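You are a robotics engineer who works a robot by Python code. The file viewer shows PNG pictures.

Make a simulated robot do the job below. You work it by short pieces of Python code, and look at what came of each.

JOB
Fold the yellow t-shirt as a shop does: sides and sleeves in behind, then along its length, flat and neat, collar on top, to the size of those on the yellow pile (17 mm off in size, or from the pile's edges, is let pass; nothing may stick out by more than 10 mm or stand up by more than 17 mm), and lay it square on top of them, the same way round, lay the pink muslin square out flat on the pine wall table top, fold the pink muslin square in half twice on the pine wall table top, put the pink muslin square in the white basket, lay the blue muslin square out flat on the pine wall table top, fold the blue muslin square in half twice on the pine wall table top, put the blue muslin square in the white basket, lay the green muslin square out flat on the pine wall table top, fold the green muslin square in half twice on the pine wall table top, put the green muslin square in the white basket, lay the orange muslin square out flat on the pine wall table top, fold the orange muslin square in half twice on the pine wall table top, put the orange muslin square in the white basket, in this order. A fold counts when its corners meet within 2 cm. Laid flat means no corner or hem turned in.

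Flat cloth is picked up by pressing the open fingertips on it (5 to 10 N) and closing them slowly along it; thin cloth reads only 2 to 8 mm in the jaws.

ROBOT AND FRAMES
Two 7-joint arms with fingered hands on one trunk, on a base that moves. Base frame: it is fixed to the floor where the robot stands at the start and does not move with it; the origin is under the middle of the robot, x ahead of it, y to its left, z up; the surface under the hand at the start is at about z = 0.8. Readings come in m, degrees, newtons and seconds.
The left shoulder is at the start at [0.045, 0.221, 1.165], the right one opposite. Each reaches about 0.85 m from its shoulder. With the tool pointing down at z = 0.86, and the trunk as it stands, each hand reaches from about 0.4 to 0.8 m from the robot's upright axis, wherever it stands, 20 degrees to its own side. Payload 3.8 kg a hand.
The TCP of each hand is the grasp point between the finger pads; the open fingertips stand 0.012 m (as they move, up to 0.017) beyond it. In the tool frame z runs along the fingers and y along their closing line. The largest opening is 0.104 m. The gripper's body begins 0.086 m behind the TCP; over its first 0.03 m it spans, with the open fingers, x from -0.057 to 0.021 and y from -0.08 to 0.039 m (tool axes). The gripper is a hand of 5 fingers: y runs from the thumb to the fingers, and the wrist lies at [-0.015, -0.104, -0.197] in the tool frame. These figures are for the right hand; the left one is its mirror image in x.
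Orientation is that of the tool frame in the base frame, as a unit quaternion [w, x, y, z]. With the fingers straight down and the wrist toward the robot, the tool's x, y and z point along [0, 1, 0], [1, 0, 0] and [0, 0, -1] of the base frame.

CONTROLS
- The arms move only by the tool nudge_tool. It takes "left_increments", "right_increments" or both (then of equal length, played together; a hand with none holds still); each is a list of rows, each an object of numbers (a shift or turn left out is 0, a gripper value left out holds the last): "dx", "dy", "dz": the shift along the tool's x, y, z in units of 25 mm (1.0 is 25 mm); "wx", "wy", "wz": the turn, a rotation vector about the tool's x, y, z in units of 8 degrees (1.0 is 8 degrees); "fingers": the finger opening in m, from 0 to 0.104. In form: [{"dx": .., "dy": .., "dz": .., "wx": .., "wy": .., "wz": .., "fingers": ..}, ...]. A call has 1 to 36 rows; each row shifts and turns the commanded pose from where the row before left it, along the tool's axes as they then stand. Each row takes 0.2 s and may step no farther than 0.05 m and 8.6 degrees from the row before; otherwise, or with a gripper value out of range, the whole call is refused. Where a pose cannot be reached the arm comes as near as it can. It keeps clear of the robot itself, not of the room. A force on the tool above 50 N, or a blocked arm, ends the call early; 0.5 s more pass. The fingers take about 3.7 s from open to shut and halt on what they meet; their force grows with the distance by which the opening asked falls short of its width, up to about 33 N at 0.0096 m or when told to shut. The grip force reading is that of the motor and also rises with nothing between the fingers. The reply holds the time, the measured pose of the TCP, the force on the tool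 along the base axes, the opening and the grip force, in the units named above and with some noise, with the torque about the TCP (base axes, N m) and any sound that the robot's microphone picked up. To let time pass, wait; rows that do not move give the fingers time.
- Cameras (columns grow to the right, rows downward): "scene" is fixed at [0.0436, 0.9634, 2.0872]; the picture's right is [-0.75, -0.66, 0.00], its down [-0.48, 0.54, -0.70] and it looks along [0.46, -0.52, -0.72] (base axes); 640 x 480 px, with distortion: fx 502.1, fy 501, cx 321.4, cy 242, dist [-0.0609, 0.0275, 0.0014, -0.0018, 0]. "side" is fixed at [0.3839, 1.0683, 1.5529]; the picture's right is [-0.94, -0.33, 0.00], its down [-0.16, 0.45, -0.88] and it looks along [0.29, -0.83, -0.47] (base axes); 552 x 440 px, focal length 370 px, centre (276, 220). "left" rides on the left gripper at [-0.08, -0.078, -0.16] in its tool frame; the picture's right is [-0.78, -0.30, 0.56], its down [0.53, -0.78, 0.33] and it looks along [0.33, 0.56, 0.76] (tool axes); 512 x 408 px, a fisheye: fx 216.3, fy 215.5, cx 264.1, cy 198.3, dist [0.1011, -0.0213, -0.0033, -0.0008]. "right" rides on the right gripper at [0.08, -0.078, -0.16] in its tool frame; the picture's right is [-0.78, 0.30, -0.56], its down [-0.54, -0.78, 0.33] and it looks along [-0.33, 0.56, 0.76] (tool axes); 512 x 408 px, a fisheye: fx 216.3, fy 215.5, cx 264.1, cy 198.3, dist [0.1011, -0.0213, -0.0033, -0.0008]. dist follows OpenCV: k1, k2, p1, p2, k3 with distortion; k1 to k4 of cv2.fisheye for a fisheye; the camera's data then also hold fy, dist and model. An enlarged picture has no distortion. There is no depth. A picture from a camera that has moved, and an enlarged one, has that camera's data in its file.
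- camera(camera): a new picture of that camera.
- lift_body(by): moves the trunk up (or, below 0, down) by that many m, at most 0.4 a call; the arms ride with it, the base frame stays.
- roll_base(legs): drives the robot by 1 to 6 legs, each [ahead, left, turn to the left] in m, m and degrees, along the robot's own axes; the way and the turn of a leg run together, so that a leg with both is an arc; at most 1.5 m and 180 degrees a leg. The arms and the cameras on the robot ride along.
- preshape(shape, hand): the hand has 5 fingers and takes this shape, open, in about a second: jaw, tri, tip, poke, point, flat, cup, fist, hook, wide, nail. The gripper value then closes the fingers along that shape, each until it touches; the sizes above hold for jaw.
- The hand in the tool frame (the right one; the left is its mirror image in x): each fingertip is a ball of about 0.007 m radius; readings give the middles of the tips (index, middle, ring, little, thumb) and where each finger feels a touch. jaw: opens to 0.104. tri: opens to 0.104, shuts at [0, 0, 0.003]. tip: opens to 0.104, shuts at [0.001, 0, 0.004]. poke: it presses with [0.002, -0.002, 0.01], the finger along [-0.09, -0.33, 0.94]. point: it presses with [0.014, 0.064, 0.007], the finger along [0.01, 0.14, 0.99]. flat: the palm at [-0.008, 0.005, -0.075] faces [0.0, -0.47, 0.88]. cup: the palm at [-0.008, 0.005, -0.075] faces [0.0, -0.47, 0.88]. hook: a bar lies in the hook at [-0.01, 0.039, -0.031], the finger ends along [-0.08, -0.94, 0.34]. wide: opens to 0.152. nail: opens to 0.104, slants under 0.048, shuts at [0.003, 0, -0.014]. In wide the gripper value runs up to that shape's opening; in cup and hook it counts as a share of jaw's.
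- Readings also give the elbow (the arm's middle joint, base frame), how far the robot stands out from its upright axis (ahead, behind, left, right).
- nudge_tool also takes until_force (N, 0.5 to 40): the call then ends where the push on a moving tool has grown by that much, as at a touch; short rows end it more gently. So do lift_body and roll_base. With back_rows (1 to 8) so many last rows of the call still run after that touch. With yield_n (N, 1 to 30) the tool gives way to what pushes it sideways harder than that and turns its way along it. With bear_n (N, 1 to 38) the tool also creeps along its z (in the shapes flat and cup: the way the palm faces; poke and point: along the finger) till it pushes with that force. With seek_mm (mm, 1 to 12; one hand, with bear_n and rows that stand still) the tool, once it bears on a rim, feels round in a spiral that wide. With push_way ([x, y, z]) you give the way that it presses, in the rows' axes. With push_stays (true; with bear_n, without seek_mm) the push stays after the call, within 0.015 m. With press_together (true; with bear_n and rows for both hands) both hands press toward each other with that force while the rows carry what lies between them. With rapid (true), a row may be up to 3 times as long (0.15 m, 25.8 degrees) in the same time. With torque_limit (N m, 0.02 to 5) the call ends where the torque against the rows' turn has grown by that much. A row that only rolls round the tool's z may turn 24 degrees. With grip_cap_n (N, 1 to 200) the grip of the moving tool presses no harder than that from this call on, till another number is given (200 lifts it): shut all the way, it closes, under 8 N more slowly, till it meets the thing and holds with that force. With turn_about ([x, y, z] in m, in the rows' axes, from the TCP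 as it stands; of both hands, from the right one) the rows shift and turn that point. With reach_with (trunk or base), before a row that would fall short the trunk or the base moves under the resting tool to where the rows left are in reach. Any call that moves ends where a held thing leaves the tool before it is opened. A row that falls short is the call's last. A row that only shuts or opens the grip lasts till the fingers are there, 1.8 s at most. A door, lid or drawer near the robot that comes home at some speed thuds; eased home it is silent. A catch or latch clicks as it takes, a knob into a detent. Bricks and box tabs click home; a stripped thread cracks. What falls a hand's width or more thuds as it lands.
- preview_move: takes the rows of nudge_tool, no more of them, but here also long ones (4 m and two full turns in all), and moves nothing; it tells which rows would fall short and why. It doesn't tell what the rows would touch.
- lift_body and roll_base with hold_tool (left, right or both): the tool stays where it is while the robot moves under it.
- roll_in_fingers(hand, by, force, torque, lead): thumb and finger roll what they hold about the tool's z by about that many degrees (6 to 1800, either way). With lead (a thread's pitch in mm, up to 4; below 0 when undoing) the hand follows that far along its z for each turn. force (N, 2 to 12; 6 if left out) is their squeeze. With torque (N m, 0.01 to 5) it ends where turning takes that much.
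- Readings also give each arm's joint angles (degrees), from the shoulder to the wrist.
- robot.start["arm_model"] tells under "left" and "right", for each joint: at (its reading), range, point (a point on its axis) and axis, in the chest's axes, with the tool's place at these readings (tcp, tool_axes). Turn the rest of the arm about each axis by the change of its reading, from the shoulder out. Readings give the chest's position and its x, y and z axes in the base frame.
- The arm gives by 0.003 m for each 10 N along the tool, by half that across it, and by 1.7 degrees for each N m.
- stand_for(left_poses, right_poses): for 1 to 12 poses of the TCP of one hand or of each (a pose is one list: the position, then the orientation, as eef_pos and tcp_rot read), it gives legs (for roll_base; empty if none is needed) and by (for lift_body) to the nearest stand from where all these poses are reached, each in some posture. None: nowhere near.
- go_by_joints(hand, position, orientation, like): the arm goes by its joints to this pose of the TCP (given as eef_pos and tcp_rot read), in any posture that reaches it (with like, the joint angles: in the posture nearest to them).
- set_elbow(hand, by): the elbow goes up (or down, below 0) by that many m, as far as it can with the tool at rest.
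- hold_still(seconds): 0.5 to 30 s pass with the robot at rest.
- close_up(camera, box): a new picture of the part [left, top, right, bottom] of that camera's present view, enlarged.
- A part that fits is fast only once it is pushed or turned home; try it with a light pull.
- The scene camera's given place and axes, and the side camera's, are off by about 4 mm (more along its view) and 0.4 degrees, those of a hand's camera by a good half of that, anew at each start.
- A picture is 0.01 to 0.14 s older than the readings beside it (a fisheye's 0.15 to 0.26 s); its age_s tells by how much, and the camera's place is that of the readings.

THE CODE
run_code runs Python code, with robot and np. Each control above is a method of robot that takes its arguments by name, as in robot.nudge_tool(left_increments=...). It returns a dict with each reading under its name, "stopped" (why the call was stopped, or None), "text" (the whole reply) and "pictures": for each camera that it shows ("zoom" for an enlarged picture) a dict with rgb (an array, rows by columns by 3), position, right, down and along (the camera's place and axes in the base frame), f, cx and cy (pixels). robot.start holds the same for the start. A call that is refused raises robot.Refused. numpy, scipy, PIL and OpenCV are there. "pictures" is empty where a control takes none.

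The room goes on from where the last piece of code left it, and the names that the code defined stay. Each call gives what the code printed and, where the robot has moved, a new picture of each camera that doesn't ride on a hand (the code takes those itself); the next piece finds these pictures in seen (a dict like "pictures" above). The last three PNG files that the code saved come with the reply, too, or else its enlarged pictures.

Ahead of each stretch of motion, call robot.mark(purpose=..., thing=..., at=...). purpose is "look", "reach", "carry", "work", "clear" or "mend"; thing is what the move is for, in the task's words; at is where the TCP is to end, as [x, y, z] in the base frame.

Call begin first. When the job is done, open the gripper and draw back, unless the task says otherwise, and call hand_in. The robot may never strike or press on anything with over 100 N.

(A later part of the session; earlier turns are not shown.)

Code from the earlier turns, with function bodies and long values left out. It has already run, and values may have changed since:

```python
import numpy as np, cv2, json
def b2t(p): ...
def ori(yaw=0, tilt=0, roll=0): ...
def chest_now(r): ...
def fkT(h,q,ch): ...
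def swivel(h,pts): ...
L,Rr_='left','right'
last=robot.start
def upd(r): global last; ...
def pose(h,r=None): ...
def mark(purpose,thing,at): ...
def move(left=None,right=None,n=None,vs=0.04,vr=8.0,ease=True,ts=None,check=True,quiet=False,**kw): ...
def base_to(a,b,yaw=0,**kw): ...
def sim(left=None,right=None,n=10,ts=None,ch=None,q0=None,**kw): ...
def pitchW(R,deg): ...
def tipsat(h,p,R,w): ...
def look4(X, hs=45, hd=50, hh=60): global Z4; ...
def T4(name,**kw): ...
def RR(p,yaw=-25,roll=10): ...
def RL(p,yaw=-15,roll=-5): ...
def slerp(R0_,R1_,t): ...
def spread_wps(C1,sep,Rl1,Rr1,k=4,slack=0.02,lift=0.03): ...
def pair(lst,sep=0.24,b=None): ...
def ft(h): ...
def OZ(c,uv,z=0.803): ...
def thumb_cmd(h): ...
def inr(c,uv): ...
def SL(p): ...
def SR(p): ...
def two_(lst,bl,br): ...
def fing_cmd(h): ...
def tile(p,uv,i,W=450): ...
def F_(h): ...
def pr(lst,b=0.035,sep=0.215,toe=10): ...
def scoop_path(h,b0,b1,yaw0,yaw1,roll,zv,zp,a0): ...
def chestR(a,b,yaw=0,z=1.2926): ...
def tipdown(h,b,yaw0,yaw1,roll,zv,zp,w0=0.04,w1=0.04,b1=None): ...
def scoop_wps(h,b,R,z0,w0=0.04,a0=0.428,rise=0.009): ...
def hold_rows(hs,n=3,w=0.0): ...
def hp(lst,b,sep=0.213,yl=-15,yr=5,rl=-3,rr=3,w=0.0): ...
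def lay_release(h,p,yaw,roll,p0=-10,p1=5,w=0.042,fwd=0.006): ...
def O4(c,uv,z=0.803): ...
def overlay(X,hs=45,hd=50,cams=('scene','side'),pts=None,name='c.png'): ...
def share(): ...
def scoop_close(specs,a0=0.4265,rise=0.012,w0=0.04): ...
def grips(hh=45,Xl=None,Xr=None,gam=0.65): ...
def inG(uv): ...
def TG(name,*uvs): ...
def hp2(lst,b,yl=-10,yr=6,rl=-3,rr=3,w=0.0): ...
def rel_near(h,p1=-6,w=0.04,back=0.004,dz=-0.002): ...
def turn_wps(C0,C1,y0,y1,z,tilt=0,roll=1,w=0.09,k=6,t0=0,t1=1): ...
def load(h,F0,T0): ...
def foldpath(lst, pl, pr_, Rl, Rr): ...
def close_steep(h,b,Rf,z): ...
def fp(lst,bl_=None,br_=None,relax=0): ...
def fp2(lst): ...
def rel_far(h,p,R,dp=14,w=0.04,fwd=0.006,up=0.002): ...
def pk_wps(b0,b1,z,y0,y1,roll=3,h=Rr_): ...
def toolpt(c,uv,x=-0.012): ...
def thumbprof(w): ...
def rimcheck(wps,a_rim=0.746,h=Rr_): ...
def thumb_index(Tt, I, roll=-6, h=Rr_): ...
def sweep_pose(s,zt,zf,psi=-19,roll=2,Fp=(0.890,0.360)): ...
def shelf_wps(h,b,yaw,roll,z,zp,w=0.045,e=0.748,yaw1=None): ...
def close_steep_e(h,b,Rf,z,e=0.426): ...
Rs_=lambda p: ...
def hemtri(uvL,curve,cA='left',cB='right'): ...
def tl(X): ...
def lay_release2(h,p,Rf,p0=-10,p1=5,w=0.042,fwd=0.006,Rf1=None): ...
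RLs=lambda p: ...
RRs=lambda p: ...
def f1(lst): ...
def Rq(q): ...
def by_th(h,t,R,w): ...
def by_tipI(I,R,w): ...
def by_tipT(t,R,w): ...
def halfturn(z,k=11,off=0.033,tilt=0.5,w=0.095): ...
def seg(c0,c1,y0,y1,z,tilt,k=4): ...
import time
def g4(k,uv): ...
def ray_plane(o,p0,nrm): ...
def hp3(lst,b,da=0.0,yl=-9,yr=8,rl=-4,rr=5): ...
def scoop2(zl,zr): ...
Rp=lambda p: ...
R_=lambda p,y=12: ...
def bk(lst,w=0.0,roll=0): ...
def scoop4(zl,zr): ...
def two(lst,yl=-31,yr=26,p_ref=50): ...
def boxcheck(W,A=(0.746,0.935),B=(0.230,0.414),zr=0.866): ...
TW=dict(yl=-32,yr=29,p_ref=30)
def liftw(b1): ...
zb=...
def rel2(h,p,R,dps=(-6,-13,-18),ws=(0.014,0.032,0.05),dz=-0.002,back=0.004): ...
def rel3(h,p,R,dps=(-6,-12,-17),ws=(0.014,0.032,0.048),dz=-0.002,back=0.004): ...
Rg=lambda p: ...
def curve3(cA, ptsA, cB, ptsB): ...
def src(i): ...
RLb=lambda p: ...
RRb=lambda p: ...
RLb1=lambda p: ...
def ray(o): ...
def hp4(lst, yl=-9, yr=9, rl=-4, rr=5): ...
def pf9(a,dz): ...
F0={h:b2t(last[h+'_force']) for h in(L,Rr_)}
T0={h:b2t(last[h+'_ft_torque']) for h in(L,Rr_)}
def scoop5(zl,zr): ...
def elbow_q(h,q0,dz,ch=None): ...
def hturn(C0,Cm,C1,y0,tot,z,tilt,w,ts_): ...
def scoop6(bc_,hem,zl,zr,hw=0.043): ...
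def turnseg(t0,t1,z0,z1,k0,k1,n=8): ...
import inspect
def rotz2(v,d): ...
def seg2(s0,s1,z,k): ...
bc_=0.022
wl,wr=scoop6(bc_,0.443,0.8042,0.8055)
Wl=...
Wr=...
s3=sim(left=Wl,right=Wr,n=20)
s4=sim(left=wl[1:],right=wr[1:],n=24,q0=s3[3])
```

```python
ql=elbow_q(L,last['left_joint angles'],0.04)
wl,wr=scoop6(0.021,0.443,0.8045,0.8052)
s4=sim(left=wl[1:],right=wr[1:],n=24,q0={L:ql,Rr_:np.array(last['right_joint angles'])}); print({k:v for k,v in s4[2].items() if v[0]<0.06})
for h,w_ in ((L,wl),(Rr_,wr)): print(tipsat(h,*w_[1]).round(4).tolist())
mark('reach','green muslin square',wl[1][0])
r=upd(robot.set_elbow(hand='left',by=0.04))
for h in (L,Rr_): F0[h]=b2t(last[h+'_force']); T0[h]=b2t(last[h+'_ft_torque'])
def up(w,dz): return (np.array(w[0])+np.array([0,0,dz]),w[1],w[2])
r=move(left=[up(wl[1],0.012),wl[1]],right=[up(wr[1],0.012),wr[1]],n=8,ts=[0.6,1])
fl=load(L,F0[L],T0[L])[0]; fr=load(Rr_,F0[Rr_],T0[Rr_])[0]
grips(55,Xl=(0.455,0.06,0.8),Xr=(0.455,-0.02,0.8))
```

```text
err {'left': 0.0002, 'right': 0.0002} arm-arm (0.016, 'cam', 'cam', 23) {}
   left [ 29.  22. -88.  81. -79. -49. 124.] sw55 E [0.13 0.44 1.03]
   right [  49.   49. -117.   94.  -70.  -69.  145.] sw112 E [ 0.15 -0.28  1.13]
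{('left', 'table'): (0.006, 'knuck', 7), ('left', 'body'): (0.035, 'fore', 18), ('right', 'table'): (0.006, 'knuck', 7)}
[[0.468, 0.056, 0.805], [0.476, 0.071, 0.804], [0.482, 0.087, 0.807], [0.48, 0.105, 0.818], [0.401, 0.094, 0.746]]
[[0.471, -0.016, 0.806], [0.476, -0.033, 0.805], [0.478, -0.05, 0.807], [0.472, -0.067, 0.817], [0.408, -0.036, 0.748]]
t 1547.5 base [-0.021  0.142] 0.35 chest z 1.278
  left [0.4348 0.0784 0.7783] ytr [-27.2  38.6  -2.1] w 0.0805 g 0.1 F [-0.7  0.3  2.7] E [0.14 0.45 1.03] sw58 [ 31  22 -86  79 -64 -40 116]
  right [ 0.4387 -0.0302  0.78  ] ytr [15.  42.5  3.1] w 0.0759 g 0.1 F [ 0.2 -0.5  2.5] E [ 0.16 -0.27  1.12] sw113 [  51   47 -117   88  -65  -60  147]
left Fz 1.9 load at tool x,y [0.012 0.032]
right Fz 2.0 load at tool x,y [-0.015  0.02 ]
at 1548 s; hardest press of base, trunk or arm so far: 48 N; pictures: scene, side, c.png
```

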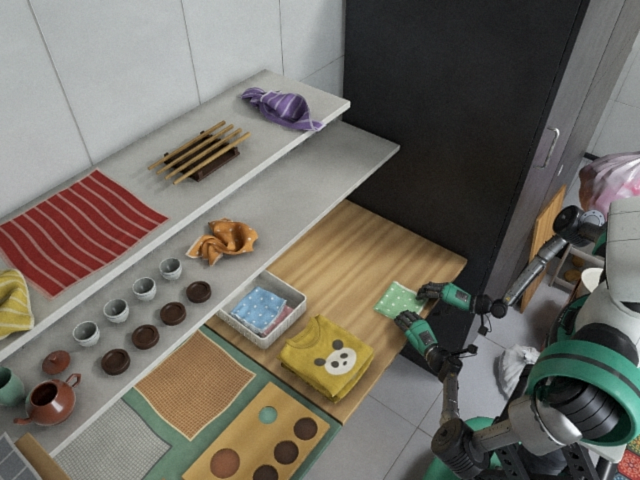

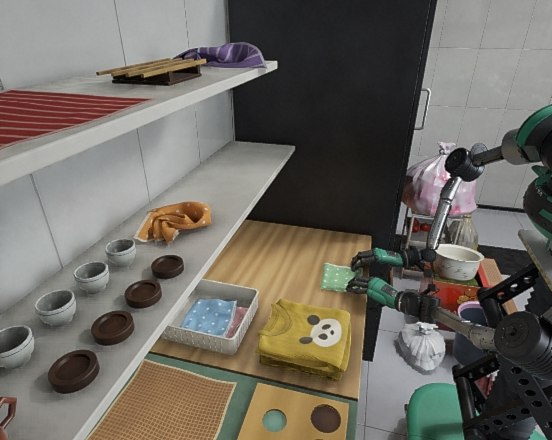

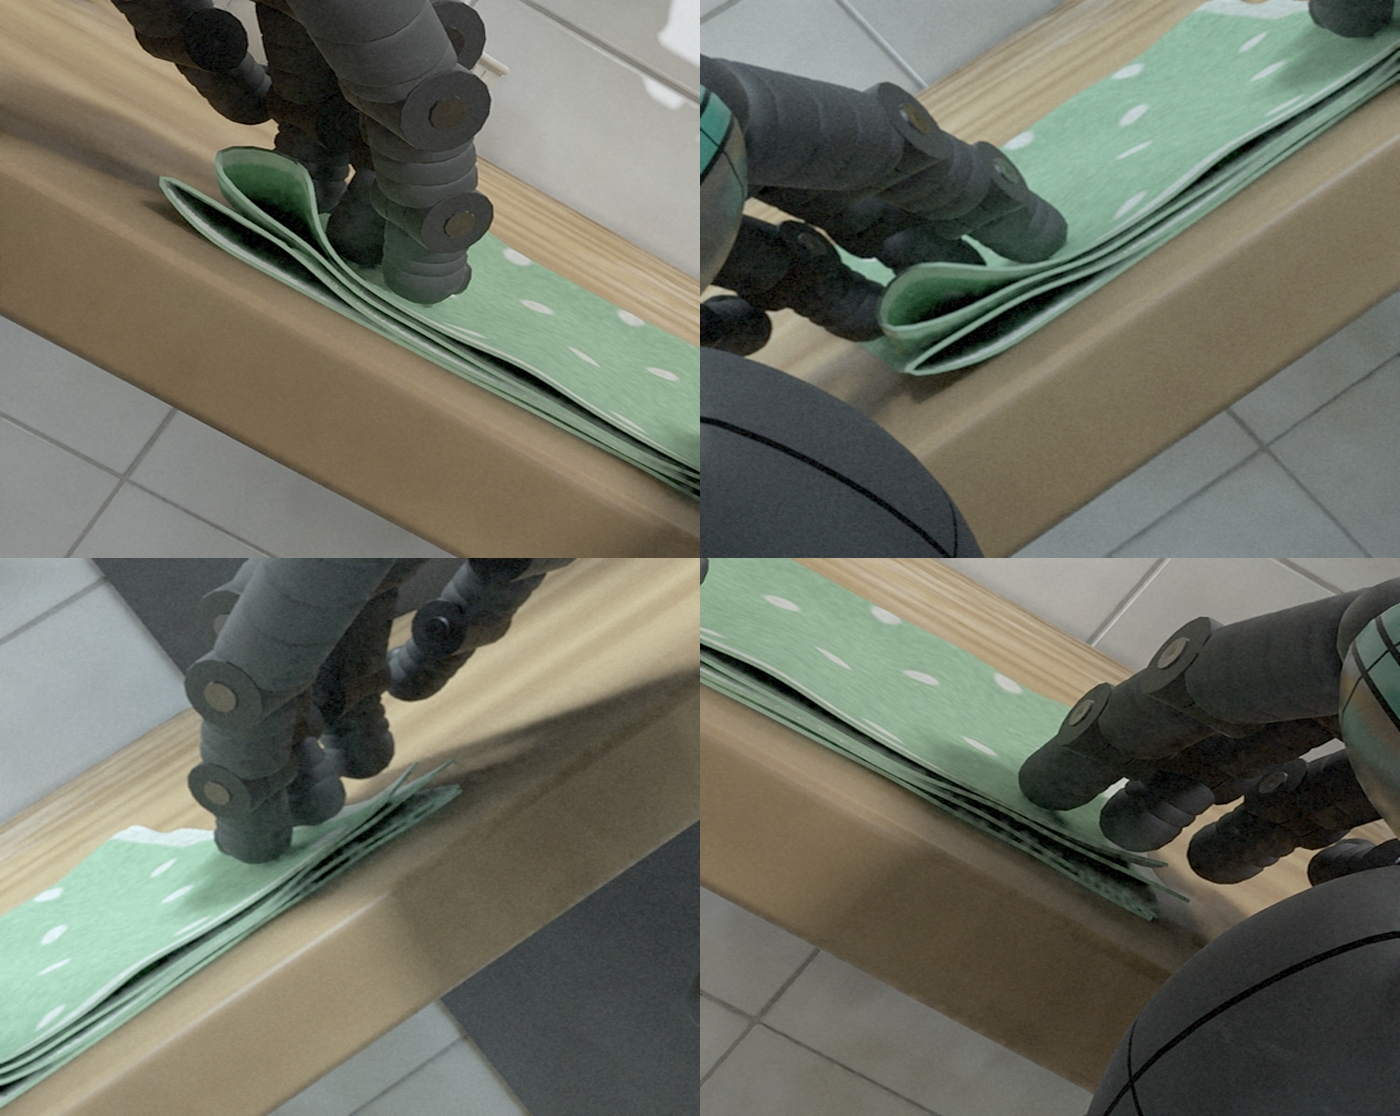

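```python
wl,wr=scoop6(0.021,0.443,0.8038,0.8046)
mark('work','green muslin square',wl[3][0])
r=move(left=wl[1:4],right=wr[1:4],n=11,ts=[0.1,0.55,1])
for h in (L,Rr_): load(h,F0[h],T0[h])
grips(50,Xl=(0.425,0.06,0.8),Xr=(0.425,-0.02,0.8))
```

```text
t 1550.2 base [-0.021  0.142] 0.35 chest z 1.279
  left [0.4198 0.067  0.7876] ytr [-27.1  57.8  -2.1] w 0.0395 g 0.0 F [-0.8 -0.3  2.6] E [0.13 0.41 1.02] sw58 [ 29  15 -92  64 -93 -58 141]
  right [ 0.4183 -0.0253  0.7883] ytr [14.8 57.8  2.9] w 0.035 g 7.7 F [ 1.2 -0.6  3.2] E [ 0.15 -0.25  1.09] sw115 [  44   41 -118   79  -75  -79  153]
left Fz 1.8 load at tool x,y [-0.016 -0.013]
right Fz 2.7 load at tool x,y [-0.009  0.003]
at 1551 s; hardest press of base, trunk or arm so far: 48 N; pictures: scene, side, c.png
```

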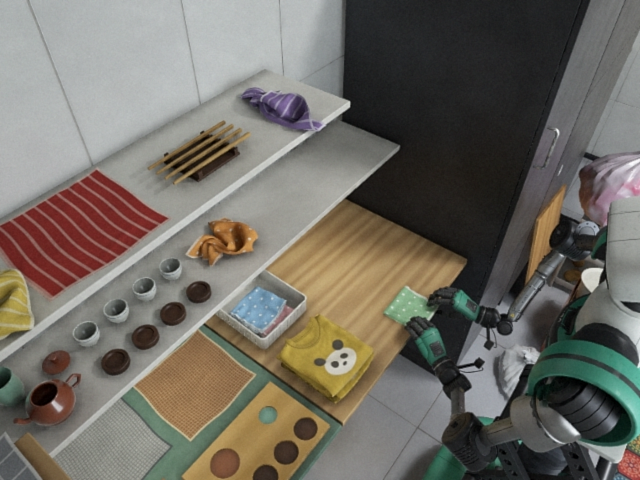

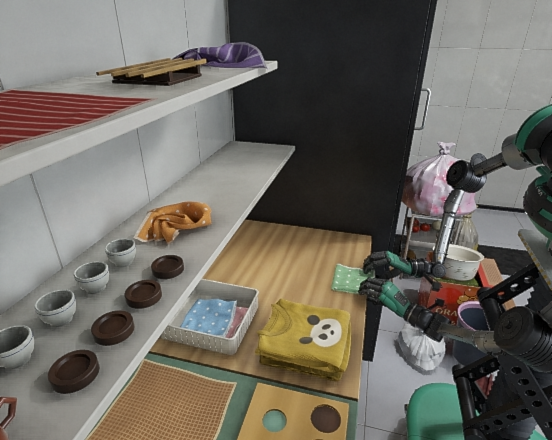

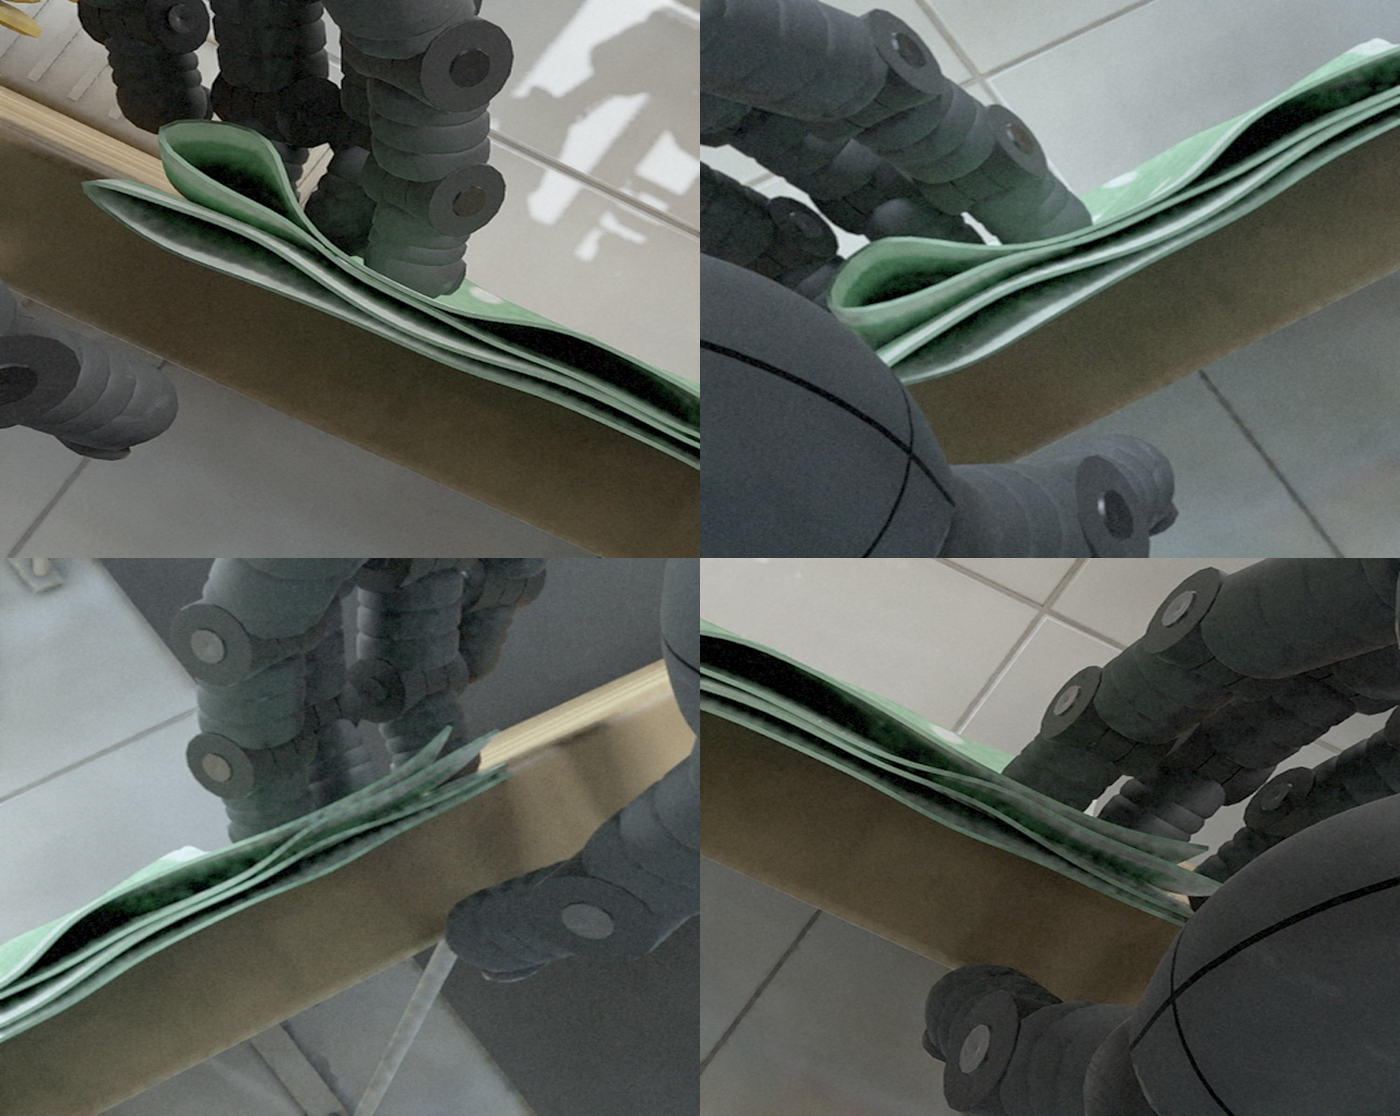

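```python
Wl3=wl[4:]; Wr3=wr[4:]
r=move(left=Wl3+[Wl3[-1]],right=Wr3+[Wr3[-1]],n=12,ease=False)
time.sleep(0.6)
grips(45)
look4((0.46,0.02,0.81),42,46,100)
```

```text
t 1553.7 base [-0.021  0.142] 0.35 chest z 1.278
  left [0.4188 0.0643 0.8137] ytr [-27.   50.2  -2. ] w 0.0101 g 5.9 F [-1.2 -0.4  1. ] E [0.13 0.44 1.02] sw54 [ 28  22 -87  80 -80 -49 125]
  right [ 0.4177 -0.0234  0.8161] ytr [15.  49.7  3.1] w 0.0056 g 6.4 F [ 0.5 -0.4  0.6] E [ 0.15 -0.28  1.13] sw112 [  50   50 -117   94  -70  -69  145]
at 1554 s; hardest press of base, trunk or arm so far: 48 N; pictures: scene, side, c.png, a.png, b.png
```

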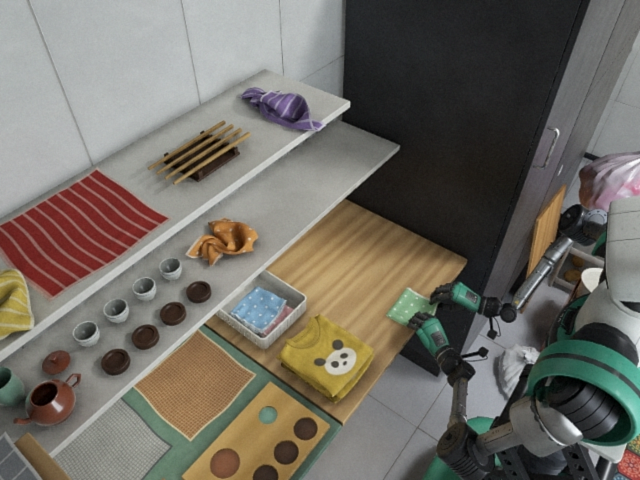

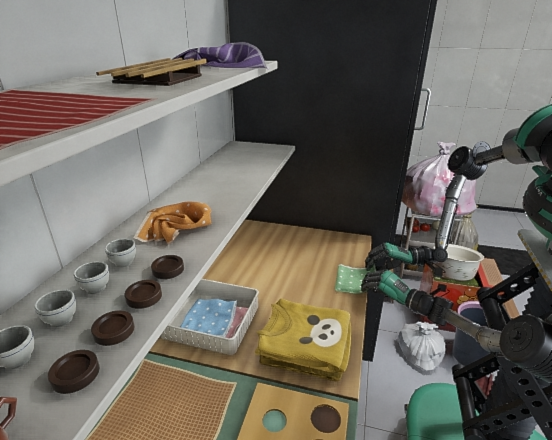

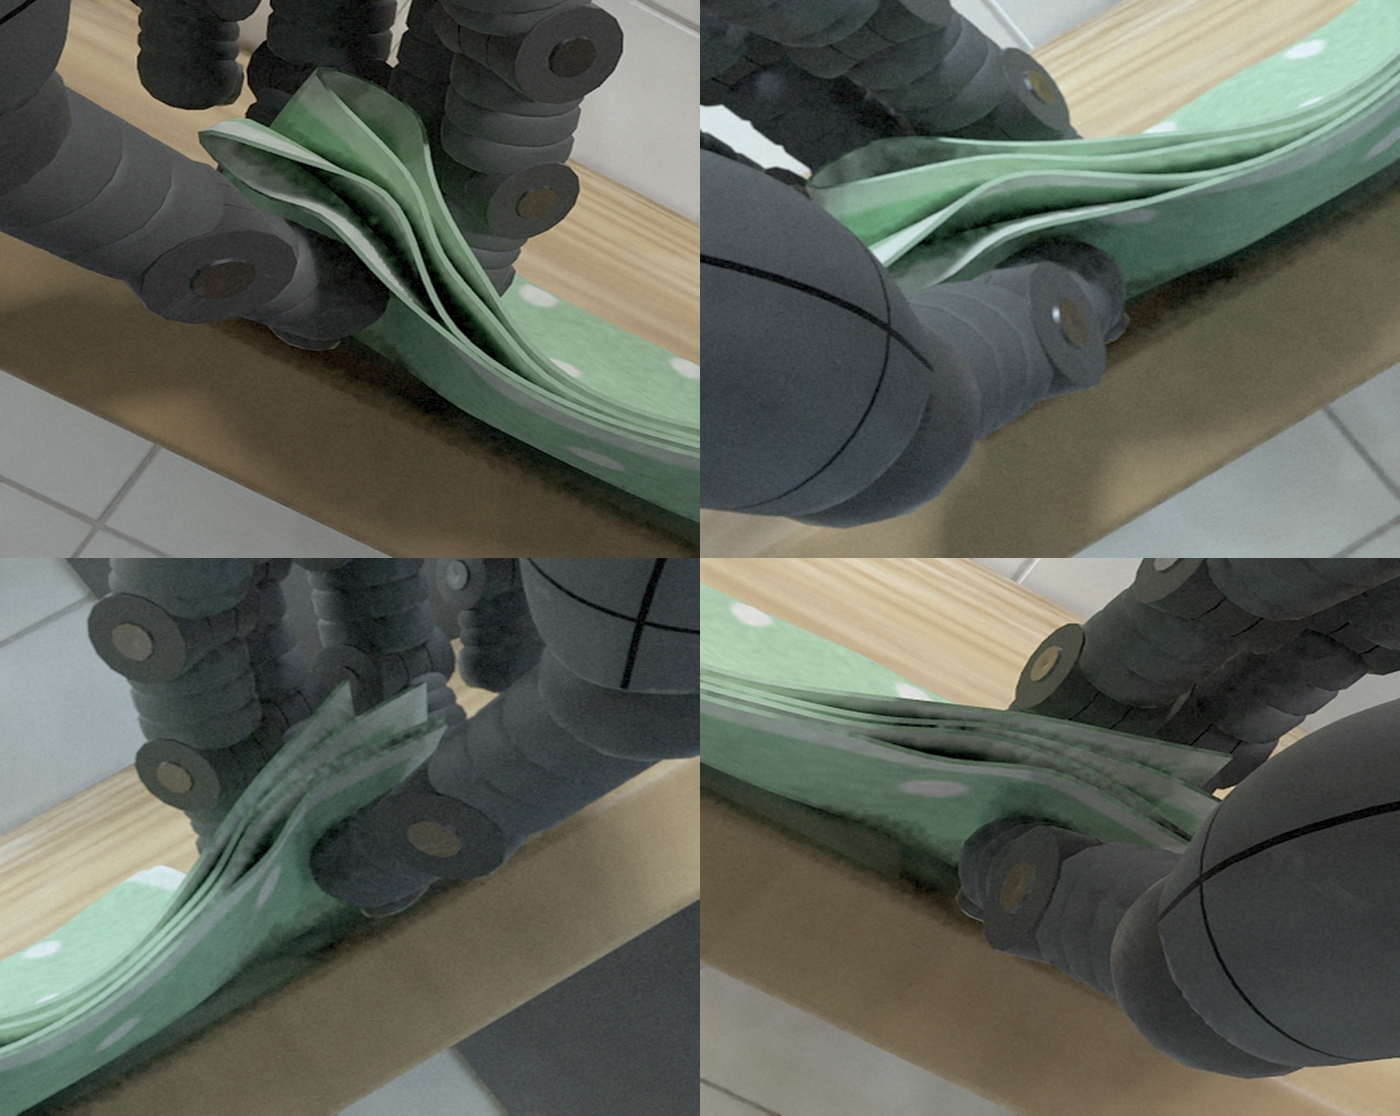

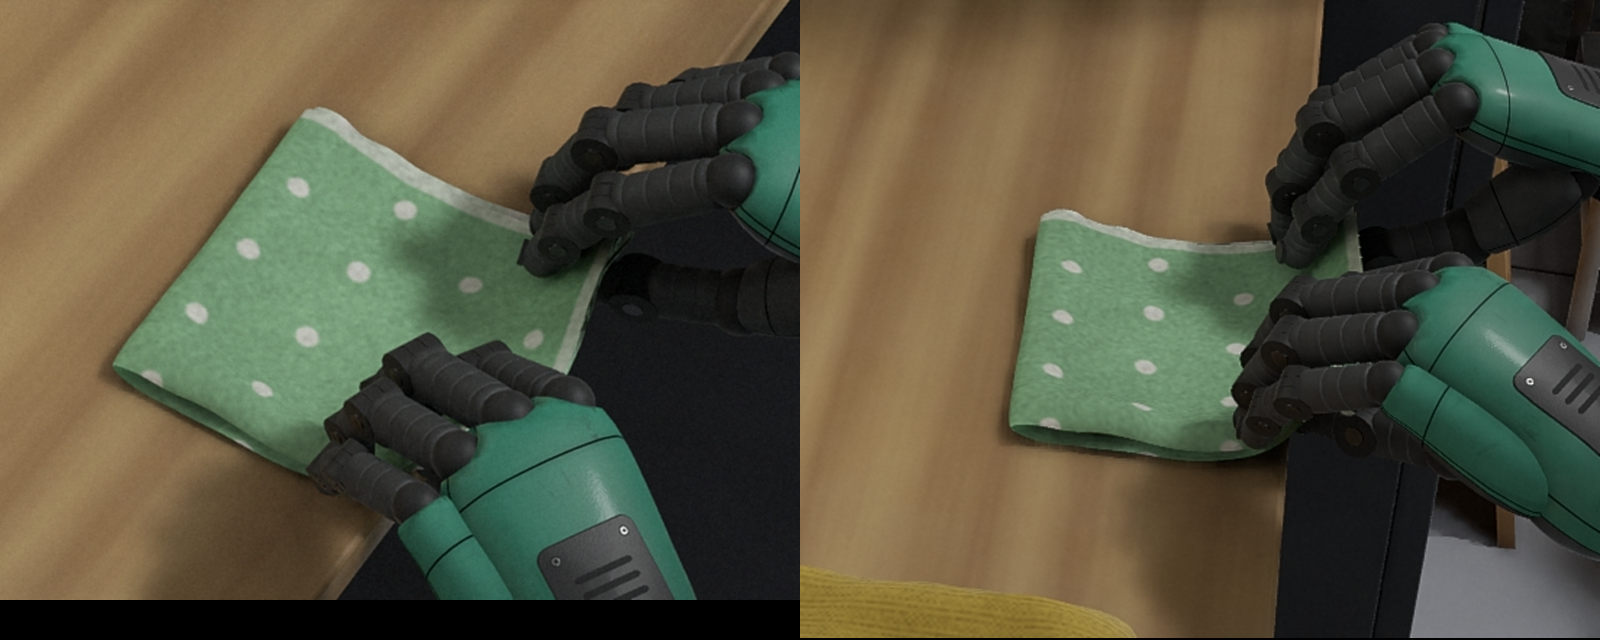

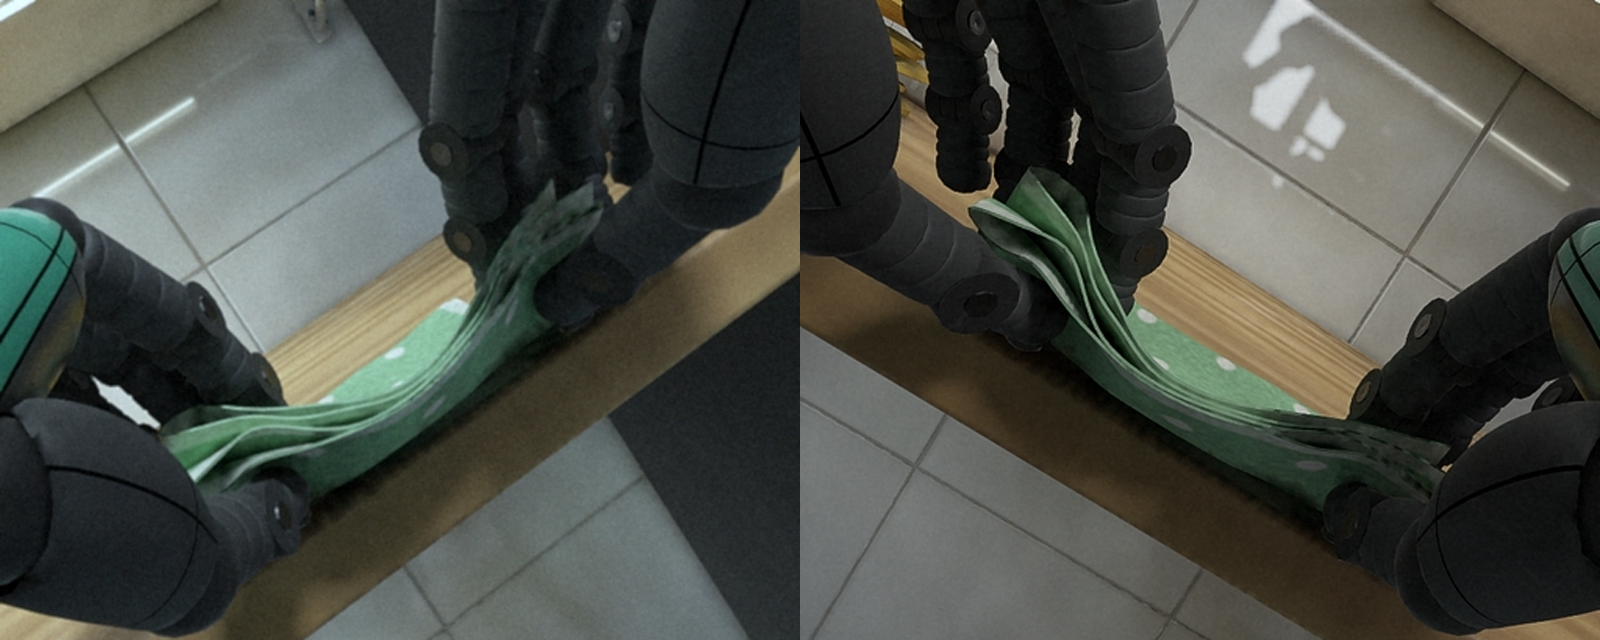

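```python
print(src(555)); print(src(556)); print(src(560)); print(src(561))
def liftw2(b0,b1):
    Wlift=two([(0.424,b0,0.85,44,0.089),(0.437,(b0+b1)/2,0.92,34,0.086),(0.45,b1,0.997,30,0.084)],**TW)
    for h,R_s in ((L,RLs(50)),(Rr_,RRs(50))):
        p,R,w=Wlift[h][0]; Wlift[h][0]=(p,slerp(pitchW(R_s,-6),R,0.3),w)
    return Wlift
s1=sim(**liftw2(0.022,0.09),n=16); print({k:v for k,v in s1[2].items() if v[0]<0.06})
bc=0.326
lstI=[(0.74,0.33,0.99,33,0.082),(0.80,bc,0.97,35,0.08),(0.86,bc,0.949,36,0.078),(0.889,bc,0.929,36,0.077),(0.873,bc,0.909,35,0.077),(0.85,bc,0.888,33,0.077),(0.837,bc,0.874,31,0.077),(0.828,bc,0.862,29,0.077)]
W=two(lstI,**TW)
ch=chestR(0.196,0.362,0,1.278)
s2=sim(**W,n=28,ch=ch,q0=s1[3]); print({k:v for k,v in s2[2].items() if v[0]<0.06})
look4((0.84,0.325,0.83),45,48,60)
```

```text
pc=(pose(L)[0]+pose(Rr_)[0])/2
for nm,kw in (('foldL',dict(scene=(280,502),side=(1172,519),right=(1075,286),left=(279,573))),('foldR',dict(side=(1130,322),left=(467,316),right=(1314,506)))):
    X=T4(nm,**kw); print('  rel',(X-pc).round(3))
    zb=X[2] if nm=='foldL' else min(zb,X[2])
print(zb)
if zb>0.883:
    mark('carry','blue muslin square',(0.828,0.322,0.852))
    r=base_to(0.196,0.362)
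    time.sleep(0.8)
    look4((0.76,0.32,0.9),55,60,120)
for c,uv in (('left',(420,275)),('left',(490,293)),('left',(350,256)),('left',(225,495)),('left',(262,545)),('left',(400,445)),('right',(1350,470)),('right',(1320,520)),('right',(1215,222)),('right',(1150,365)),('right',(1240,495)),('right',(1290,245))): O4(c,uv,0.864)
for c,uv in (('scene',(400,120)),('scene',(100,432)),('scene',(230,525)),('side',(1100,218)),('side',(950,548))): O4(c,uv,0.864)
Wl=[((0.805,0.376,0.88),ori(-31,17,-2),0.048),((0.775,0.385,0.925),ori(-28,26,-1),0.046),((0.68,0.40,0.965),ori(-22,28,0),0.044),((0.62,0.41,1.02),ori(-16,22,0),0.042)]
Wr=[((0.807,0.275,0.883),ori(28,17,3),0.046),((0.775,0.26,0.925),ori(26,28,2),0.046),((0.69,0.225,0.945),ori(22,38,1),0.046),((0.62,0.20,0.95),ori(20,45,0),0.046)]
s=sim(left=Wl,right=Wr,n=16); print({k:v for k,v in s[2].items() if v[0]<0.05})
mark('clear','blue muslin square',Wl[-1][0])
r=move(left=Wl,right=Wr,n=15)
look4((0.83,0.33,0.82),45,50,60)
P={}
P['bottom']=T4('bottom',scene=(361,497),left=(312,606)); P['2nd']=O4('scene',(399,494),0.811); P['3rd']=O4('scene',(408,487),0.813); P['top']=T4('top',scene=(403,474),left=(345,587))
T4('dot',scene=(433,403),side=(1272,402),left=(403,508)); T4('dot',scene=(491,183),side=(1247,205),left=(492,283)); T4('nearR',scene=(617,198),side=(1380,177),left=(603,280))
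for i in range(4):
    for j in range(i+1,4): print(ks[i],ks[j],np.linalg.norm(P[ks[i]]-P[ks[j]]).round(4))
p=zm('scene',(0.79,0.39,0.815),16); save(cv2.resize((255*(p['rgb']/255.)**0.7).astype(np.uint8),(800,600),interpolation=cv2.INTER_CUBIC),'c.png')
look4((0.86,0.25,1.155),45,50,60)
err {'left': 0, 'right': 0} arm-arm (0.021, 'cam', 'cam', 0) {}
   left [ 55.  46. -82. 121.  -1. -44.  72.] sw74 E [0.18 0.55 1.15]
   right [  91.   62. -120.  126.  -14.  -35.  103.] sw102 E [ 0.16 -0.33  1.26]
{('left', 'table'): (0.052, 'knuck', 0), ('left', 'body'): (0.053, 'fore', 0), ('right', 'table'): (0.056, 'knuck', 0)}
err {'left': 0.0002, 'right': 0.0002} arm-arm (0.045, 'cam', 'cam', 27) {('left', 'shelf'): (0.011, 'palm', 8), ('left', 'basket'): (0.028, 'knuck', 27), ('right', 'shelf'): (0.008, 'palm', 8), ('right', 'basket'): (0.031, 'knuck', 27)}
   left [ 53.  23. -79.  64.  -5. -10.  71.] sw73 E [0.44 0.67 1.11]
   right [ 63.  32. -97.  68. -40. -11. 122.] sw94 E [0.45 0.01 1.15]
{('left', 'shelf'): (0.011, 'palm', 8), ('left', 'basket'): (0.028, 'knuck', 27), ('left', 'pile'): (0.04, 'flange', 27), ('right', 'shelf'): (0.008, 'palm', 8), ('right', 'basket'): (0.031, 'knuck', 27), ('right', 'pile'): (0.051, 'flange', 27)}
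at 1554 s; hardest press of base, trunk or arm so far: 48 N; pictures: a.png, b.png
```

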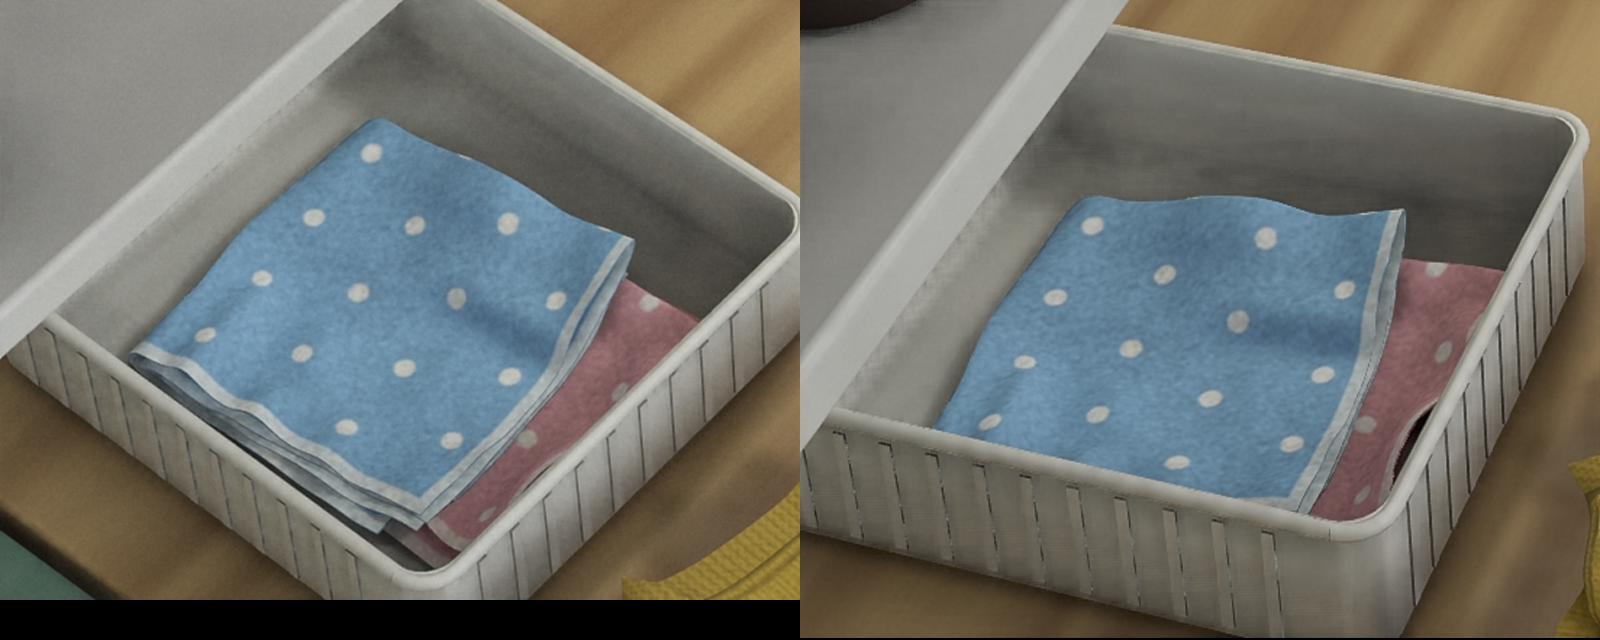

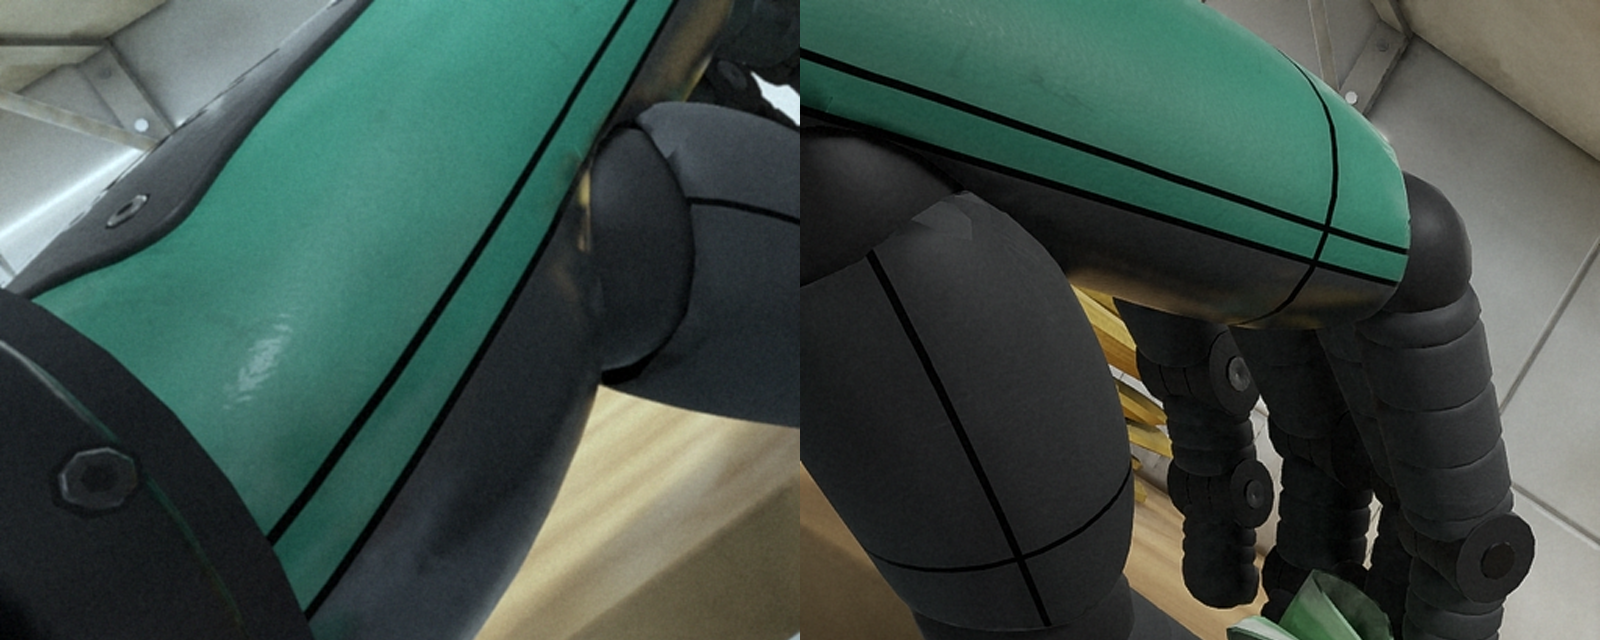

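```python
mark('carry','green muslin square',(0.45,0.09,0.997))
Wf=liftw2(0.022,0.09)
r=move(**Wf,n=16)
time.sleep(1.0)
for dz in (-0.05,-0.08,-0.11):
    qr=elbow_q(Rr_,last['right_joint angles'],dz); pts=fkT(Rr_,qr,chest_now(last))[2]; print(dz,qr.round(0),'sw%.0f'%swivel(Rr_,pts),pts[3].round(3))
    s2=sim(**W,n=28,ch=ch,q0={L:np.array(last['left_joint angles']),Rr_:qr}); print({k:v for k,v in s2[2].items() if v[0]<0.06})
look4((0.47,0.09,0.94),48,52,110)
```

```text
t 1558.5 base [-0.021  0.142] 0.35 chest z 1.279
  left [0.4474 0.1293 0.9952] ytr [-32.1  29.7  -1.7] w 0.0059 g 14.6 F [-0.6  0.   0.7] E [0.18 0.55 1.15] sw74 [ 56  46 -82 121   0 -45  72]
  right [0.4493 0.0487 0.9981] ytr [29.1 30.2  2.9] w 0.0 g 14.2 F [ 0.3 -0.3  0.5] E [ 0.16 -0.33  1.26] sw102 [  90   62 -120  126  -15  -35  103]
-0.05 [ 65.  66. -92. 126.  -6. -33.  85.] sw89 [ 0.132 -0.333  1.21 ]
err {'left': 0.0002, 'right': 0.0002} arm-arm (0.045, 'cam', 'cam', 27) {('left', 'shelf'): (0.011, 'palm', 8), ('left', 'basket'): (0.028, 'knuck', 27), ('right', 'shelf'): (0.008, 'palm', 8), ('right', 'basket'): (0.031, 'knuck', 27)}
   left [ 53.  23. -79.  64.  -5. -10.  71.] sw73 E [0.44 0.67 1.11]
   right [ 55.  32. -83.  68. -16.  -8.  88.] sw81 E [0.43 0.01 1.12]
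{('left', 'shelf'): (0.011, 'palm', 8), ('left', 'basket'): (0.028, 'knuck', 27), ('left', 'pile'): (0.04, 'flange', 27), ('right', 'shelf'): (0.008, 'palm', 8), ('right', 'basket'): (0.031, 'knuck', 27), ('right', 'pile'): (0.051, 'flange', 27)}
-0.08 [ 48.  65. -74. 126.  -0. -33.  73.] sw82 [ 0.115 -0.331  1.179]
err {'left': 0.0002, 'right': 0.0002} arm-arm (0.045, 'cam', 'cam', 27) {('left', 'shelf'): (0.011, 'palm', 8), ('left', 'basket'): (0.028, 'knuck', 27), ('right', 'shelf'): (0.008, 'palm', 8), ('right', 'basket'): (0.031, 'knuck', 27)}
   left [ 53.  23. -79.  64.  -5. -10.  71.] sw73 E [0.44 0.67 1.11]
   right [ 51.  31. -76.  68.   0.  -8.  67.] sw76 E [0.42 0.01 1.11]
{('left', 'shelf'): (0.011, 'palm', 8), ('left', 'basket'): (0.028, 'knuck', 27), ('left', 'pile'): (0.04, 'flange', 27), ('right', 'shelf'): (0.008, 'palm', 8), ('right', 'basket'): (0.031, 'knuck', 27), ('right', 'pile'): (0.051, 'flange', 27)}
-0.11 [ 33.  62. -58. 126.   6. -33.  61.] sw74 [ 0.098 -0.325  1.149]
err {'left': 0.0002, 'right': 0.0002} arm-arm (0.045, 'cam', 'cam', 27) {('left', 'shelf'): (0.011, 'palm', 8), ('left', 'basket'): (0.028, 'knuck', 27), ('right', 'shelf'): (0.008, 'palm', 8), ('right', 'basket'): (0.031, 'knuck', 27)}
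   left [ 53.  23. -79.  64.  -5. -10.  71.] sw73 E [0.44 0.67 1.11]
   right [ 48.  31. -70.  68.  15.  -8.  48.] sw71 E [0.41 0.01 1.1 ]
{('left', 'shelf'): (0.011, 'palm', 8), ('left', 'basket'): (0.028, 'knuck', 27), ('left', 'pile'): (0.04, 'flange', 27), ('right', 'shelf'): (0.008, 'palm', 8), ('right', 'basket'): (0.031, 'knuck', 27), ('right', 'pile'): (0.051, 'flange', 27)}
at 1559 s; hardest press of base, trunk or arm so far: 48 N; pictures: scene, side, a.png, b.png
```

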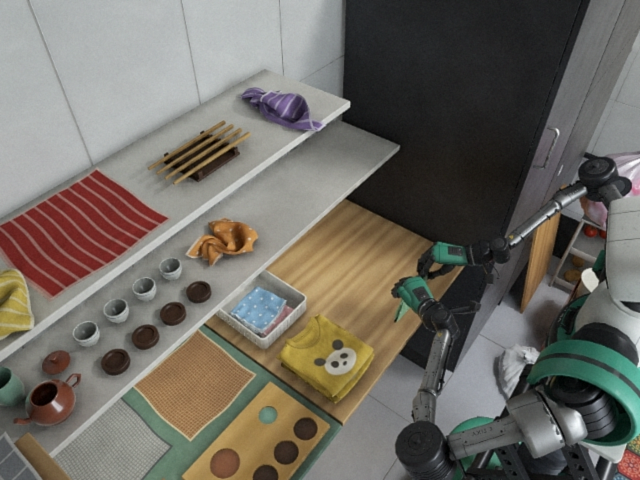

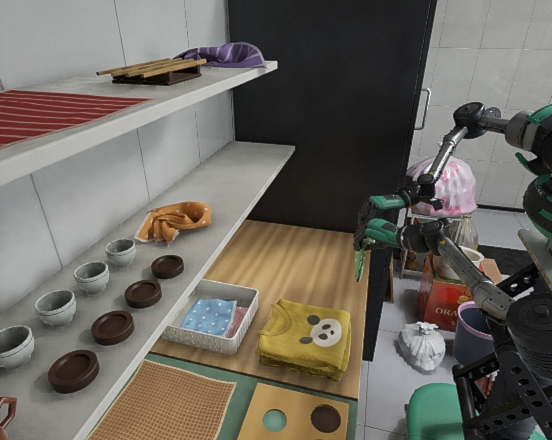

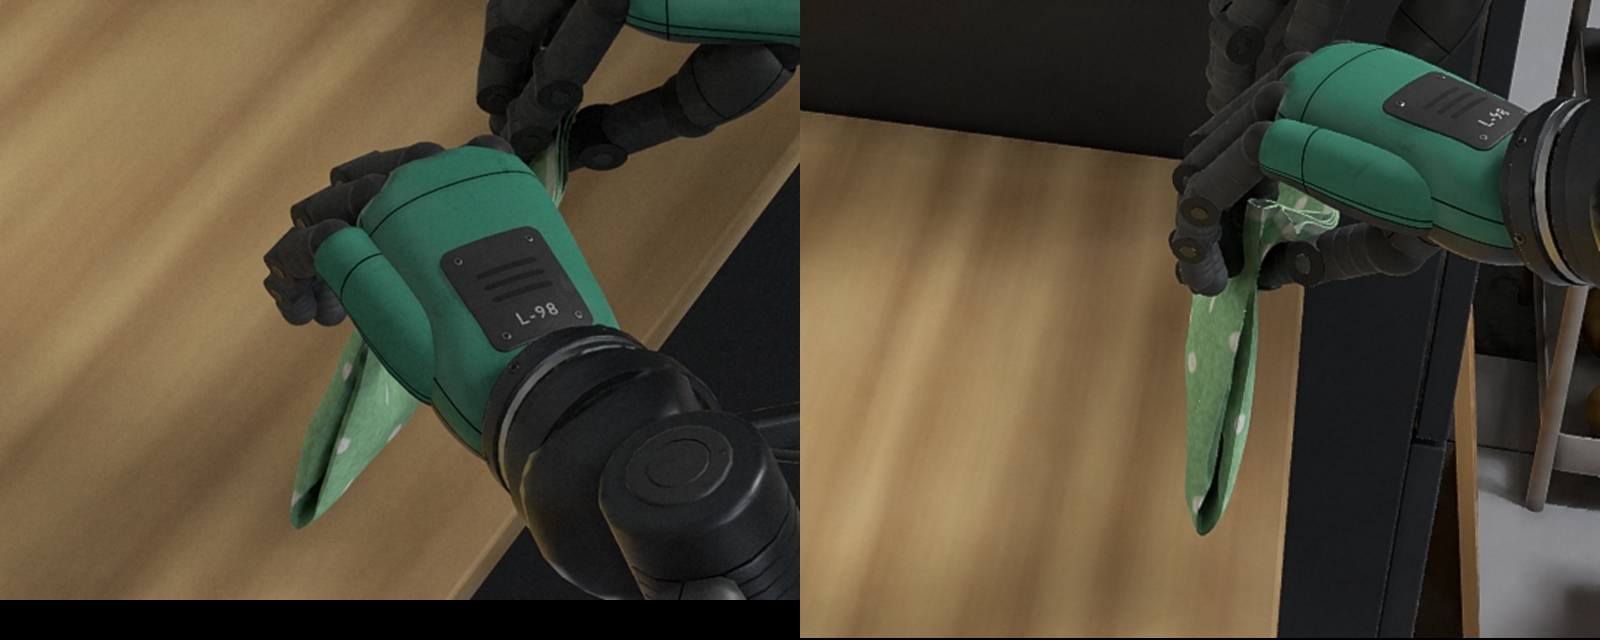

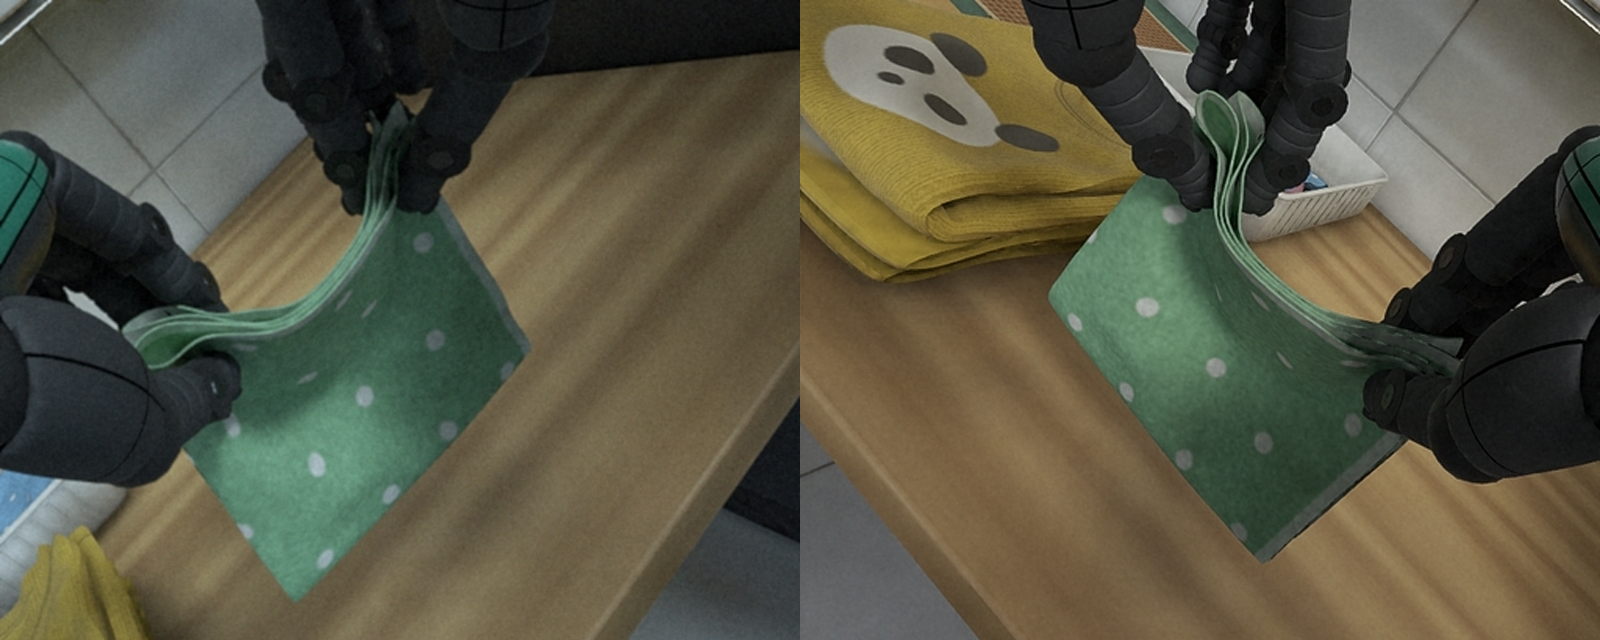

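```python
pc=(pose(L)[0]+pose(Rr_)[0])/2
for nm,kw in (('foldL',dict(scene=(299,528),side=(1205,535),right=(1049,297),left=(295,601))),('foldR',dict(left=(530,351),right=(1267,562)))):
    X=T4(nm,**kw); print('  rel',(X-pc).round(3))
    zb=X[2] if nm=='foldL' else min(zb,X[2])
print(zb)
if zb>0.883:
    mark('carry','green muslin square',(0.828,0.326,0.862))
    r=upd(robot.set_elbow(hand='right',by=-0.08))
    r=base_to(0.196,0.362)
    time.sleep(0.8)
    look4((0.76,0.32,0.9),55,60,120)
```

```text
foldL [0.4568 0.1686 0.8998] [array([2.9, 5. ]), array([4.4, 2. ]), array([9.8, 1.7]), array([-4.2,  2.8])]
  rel [ 0.008  0.08  -0.097]
foldR [0.4474 0.0363 0.8967] [array([-0.4, -0.2]), array([-0.3,  0.4])]
  rel [-0.001 -0.053 -0.1  ]
0.8966665847336301
t 1563.0 base [0.202 0.352] -0.15 chest z 1.279
  left [0.6687 0.3355 0.9962] ytr [-32.6  29.9  -1.6] w 0.0059 g 13.5 F [-0.9 -0.1  0.9] E [0.41 0.76 1.15] sw74 [ 56  46 -82 121   0 -45  72]
  right [0.6694 0.2546 0.999 ] ytr [28.5 30.3  2.7] w 0.0 g 14.2 F [ 0.3 -0.1  0.4] E [ 0.34 -0.12  1.19] sw84 [ 53  65 -80 126  -2 -33  76]
at 1564 s; hardest press of base, trunk or arm so far: 48 N; pictures: scene, side, a.png, b.png
```

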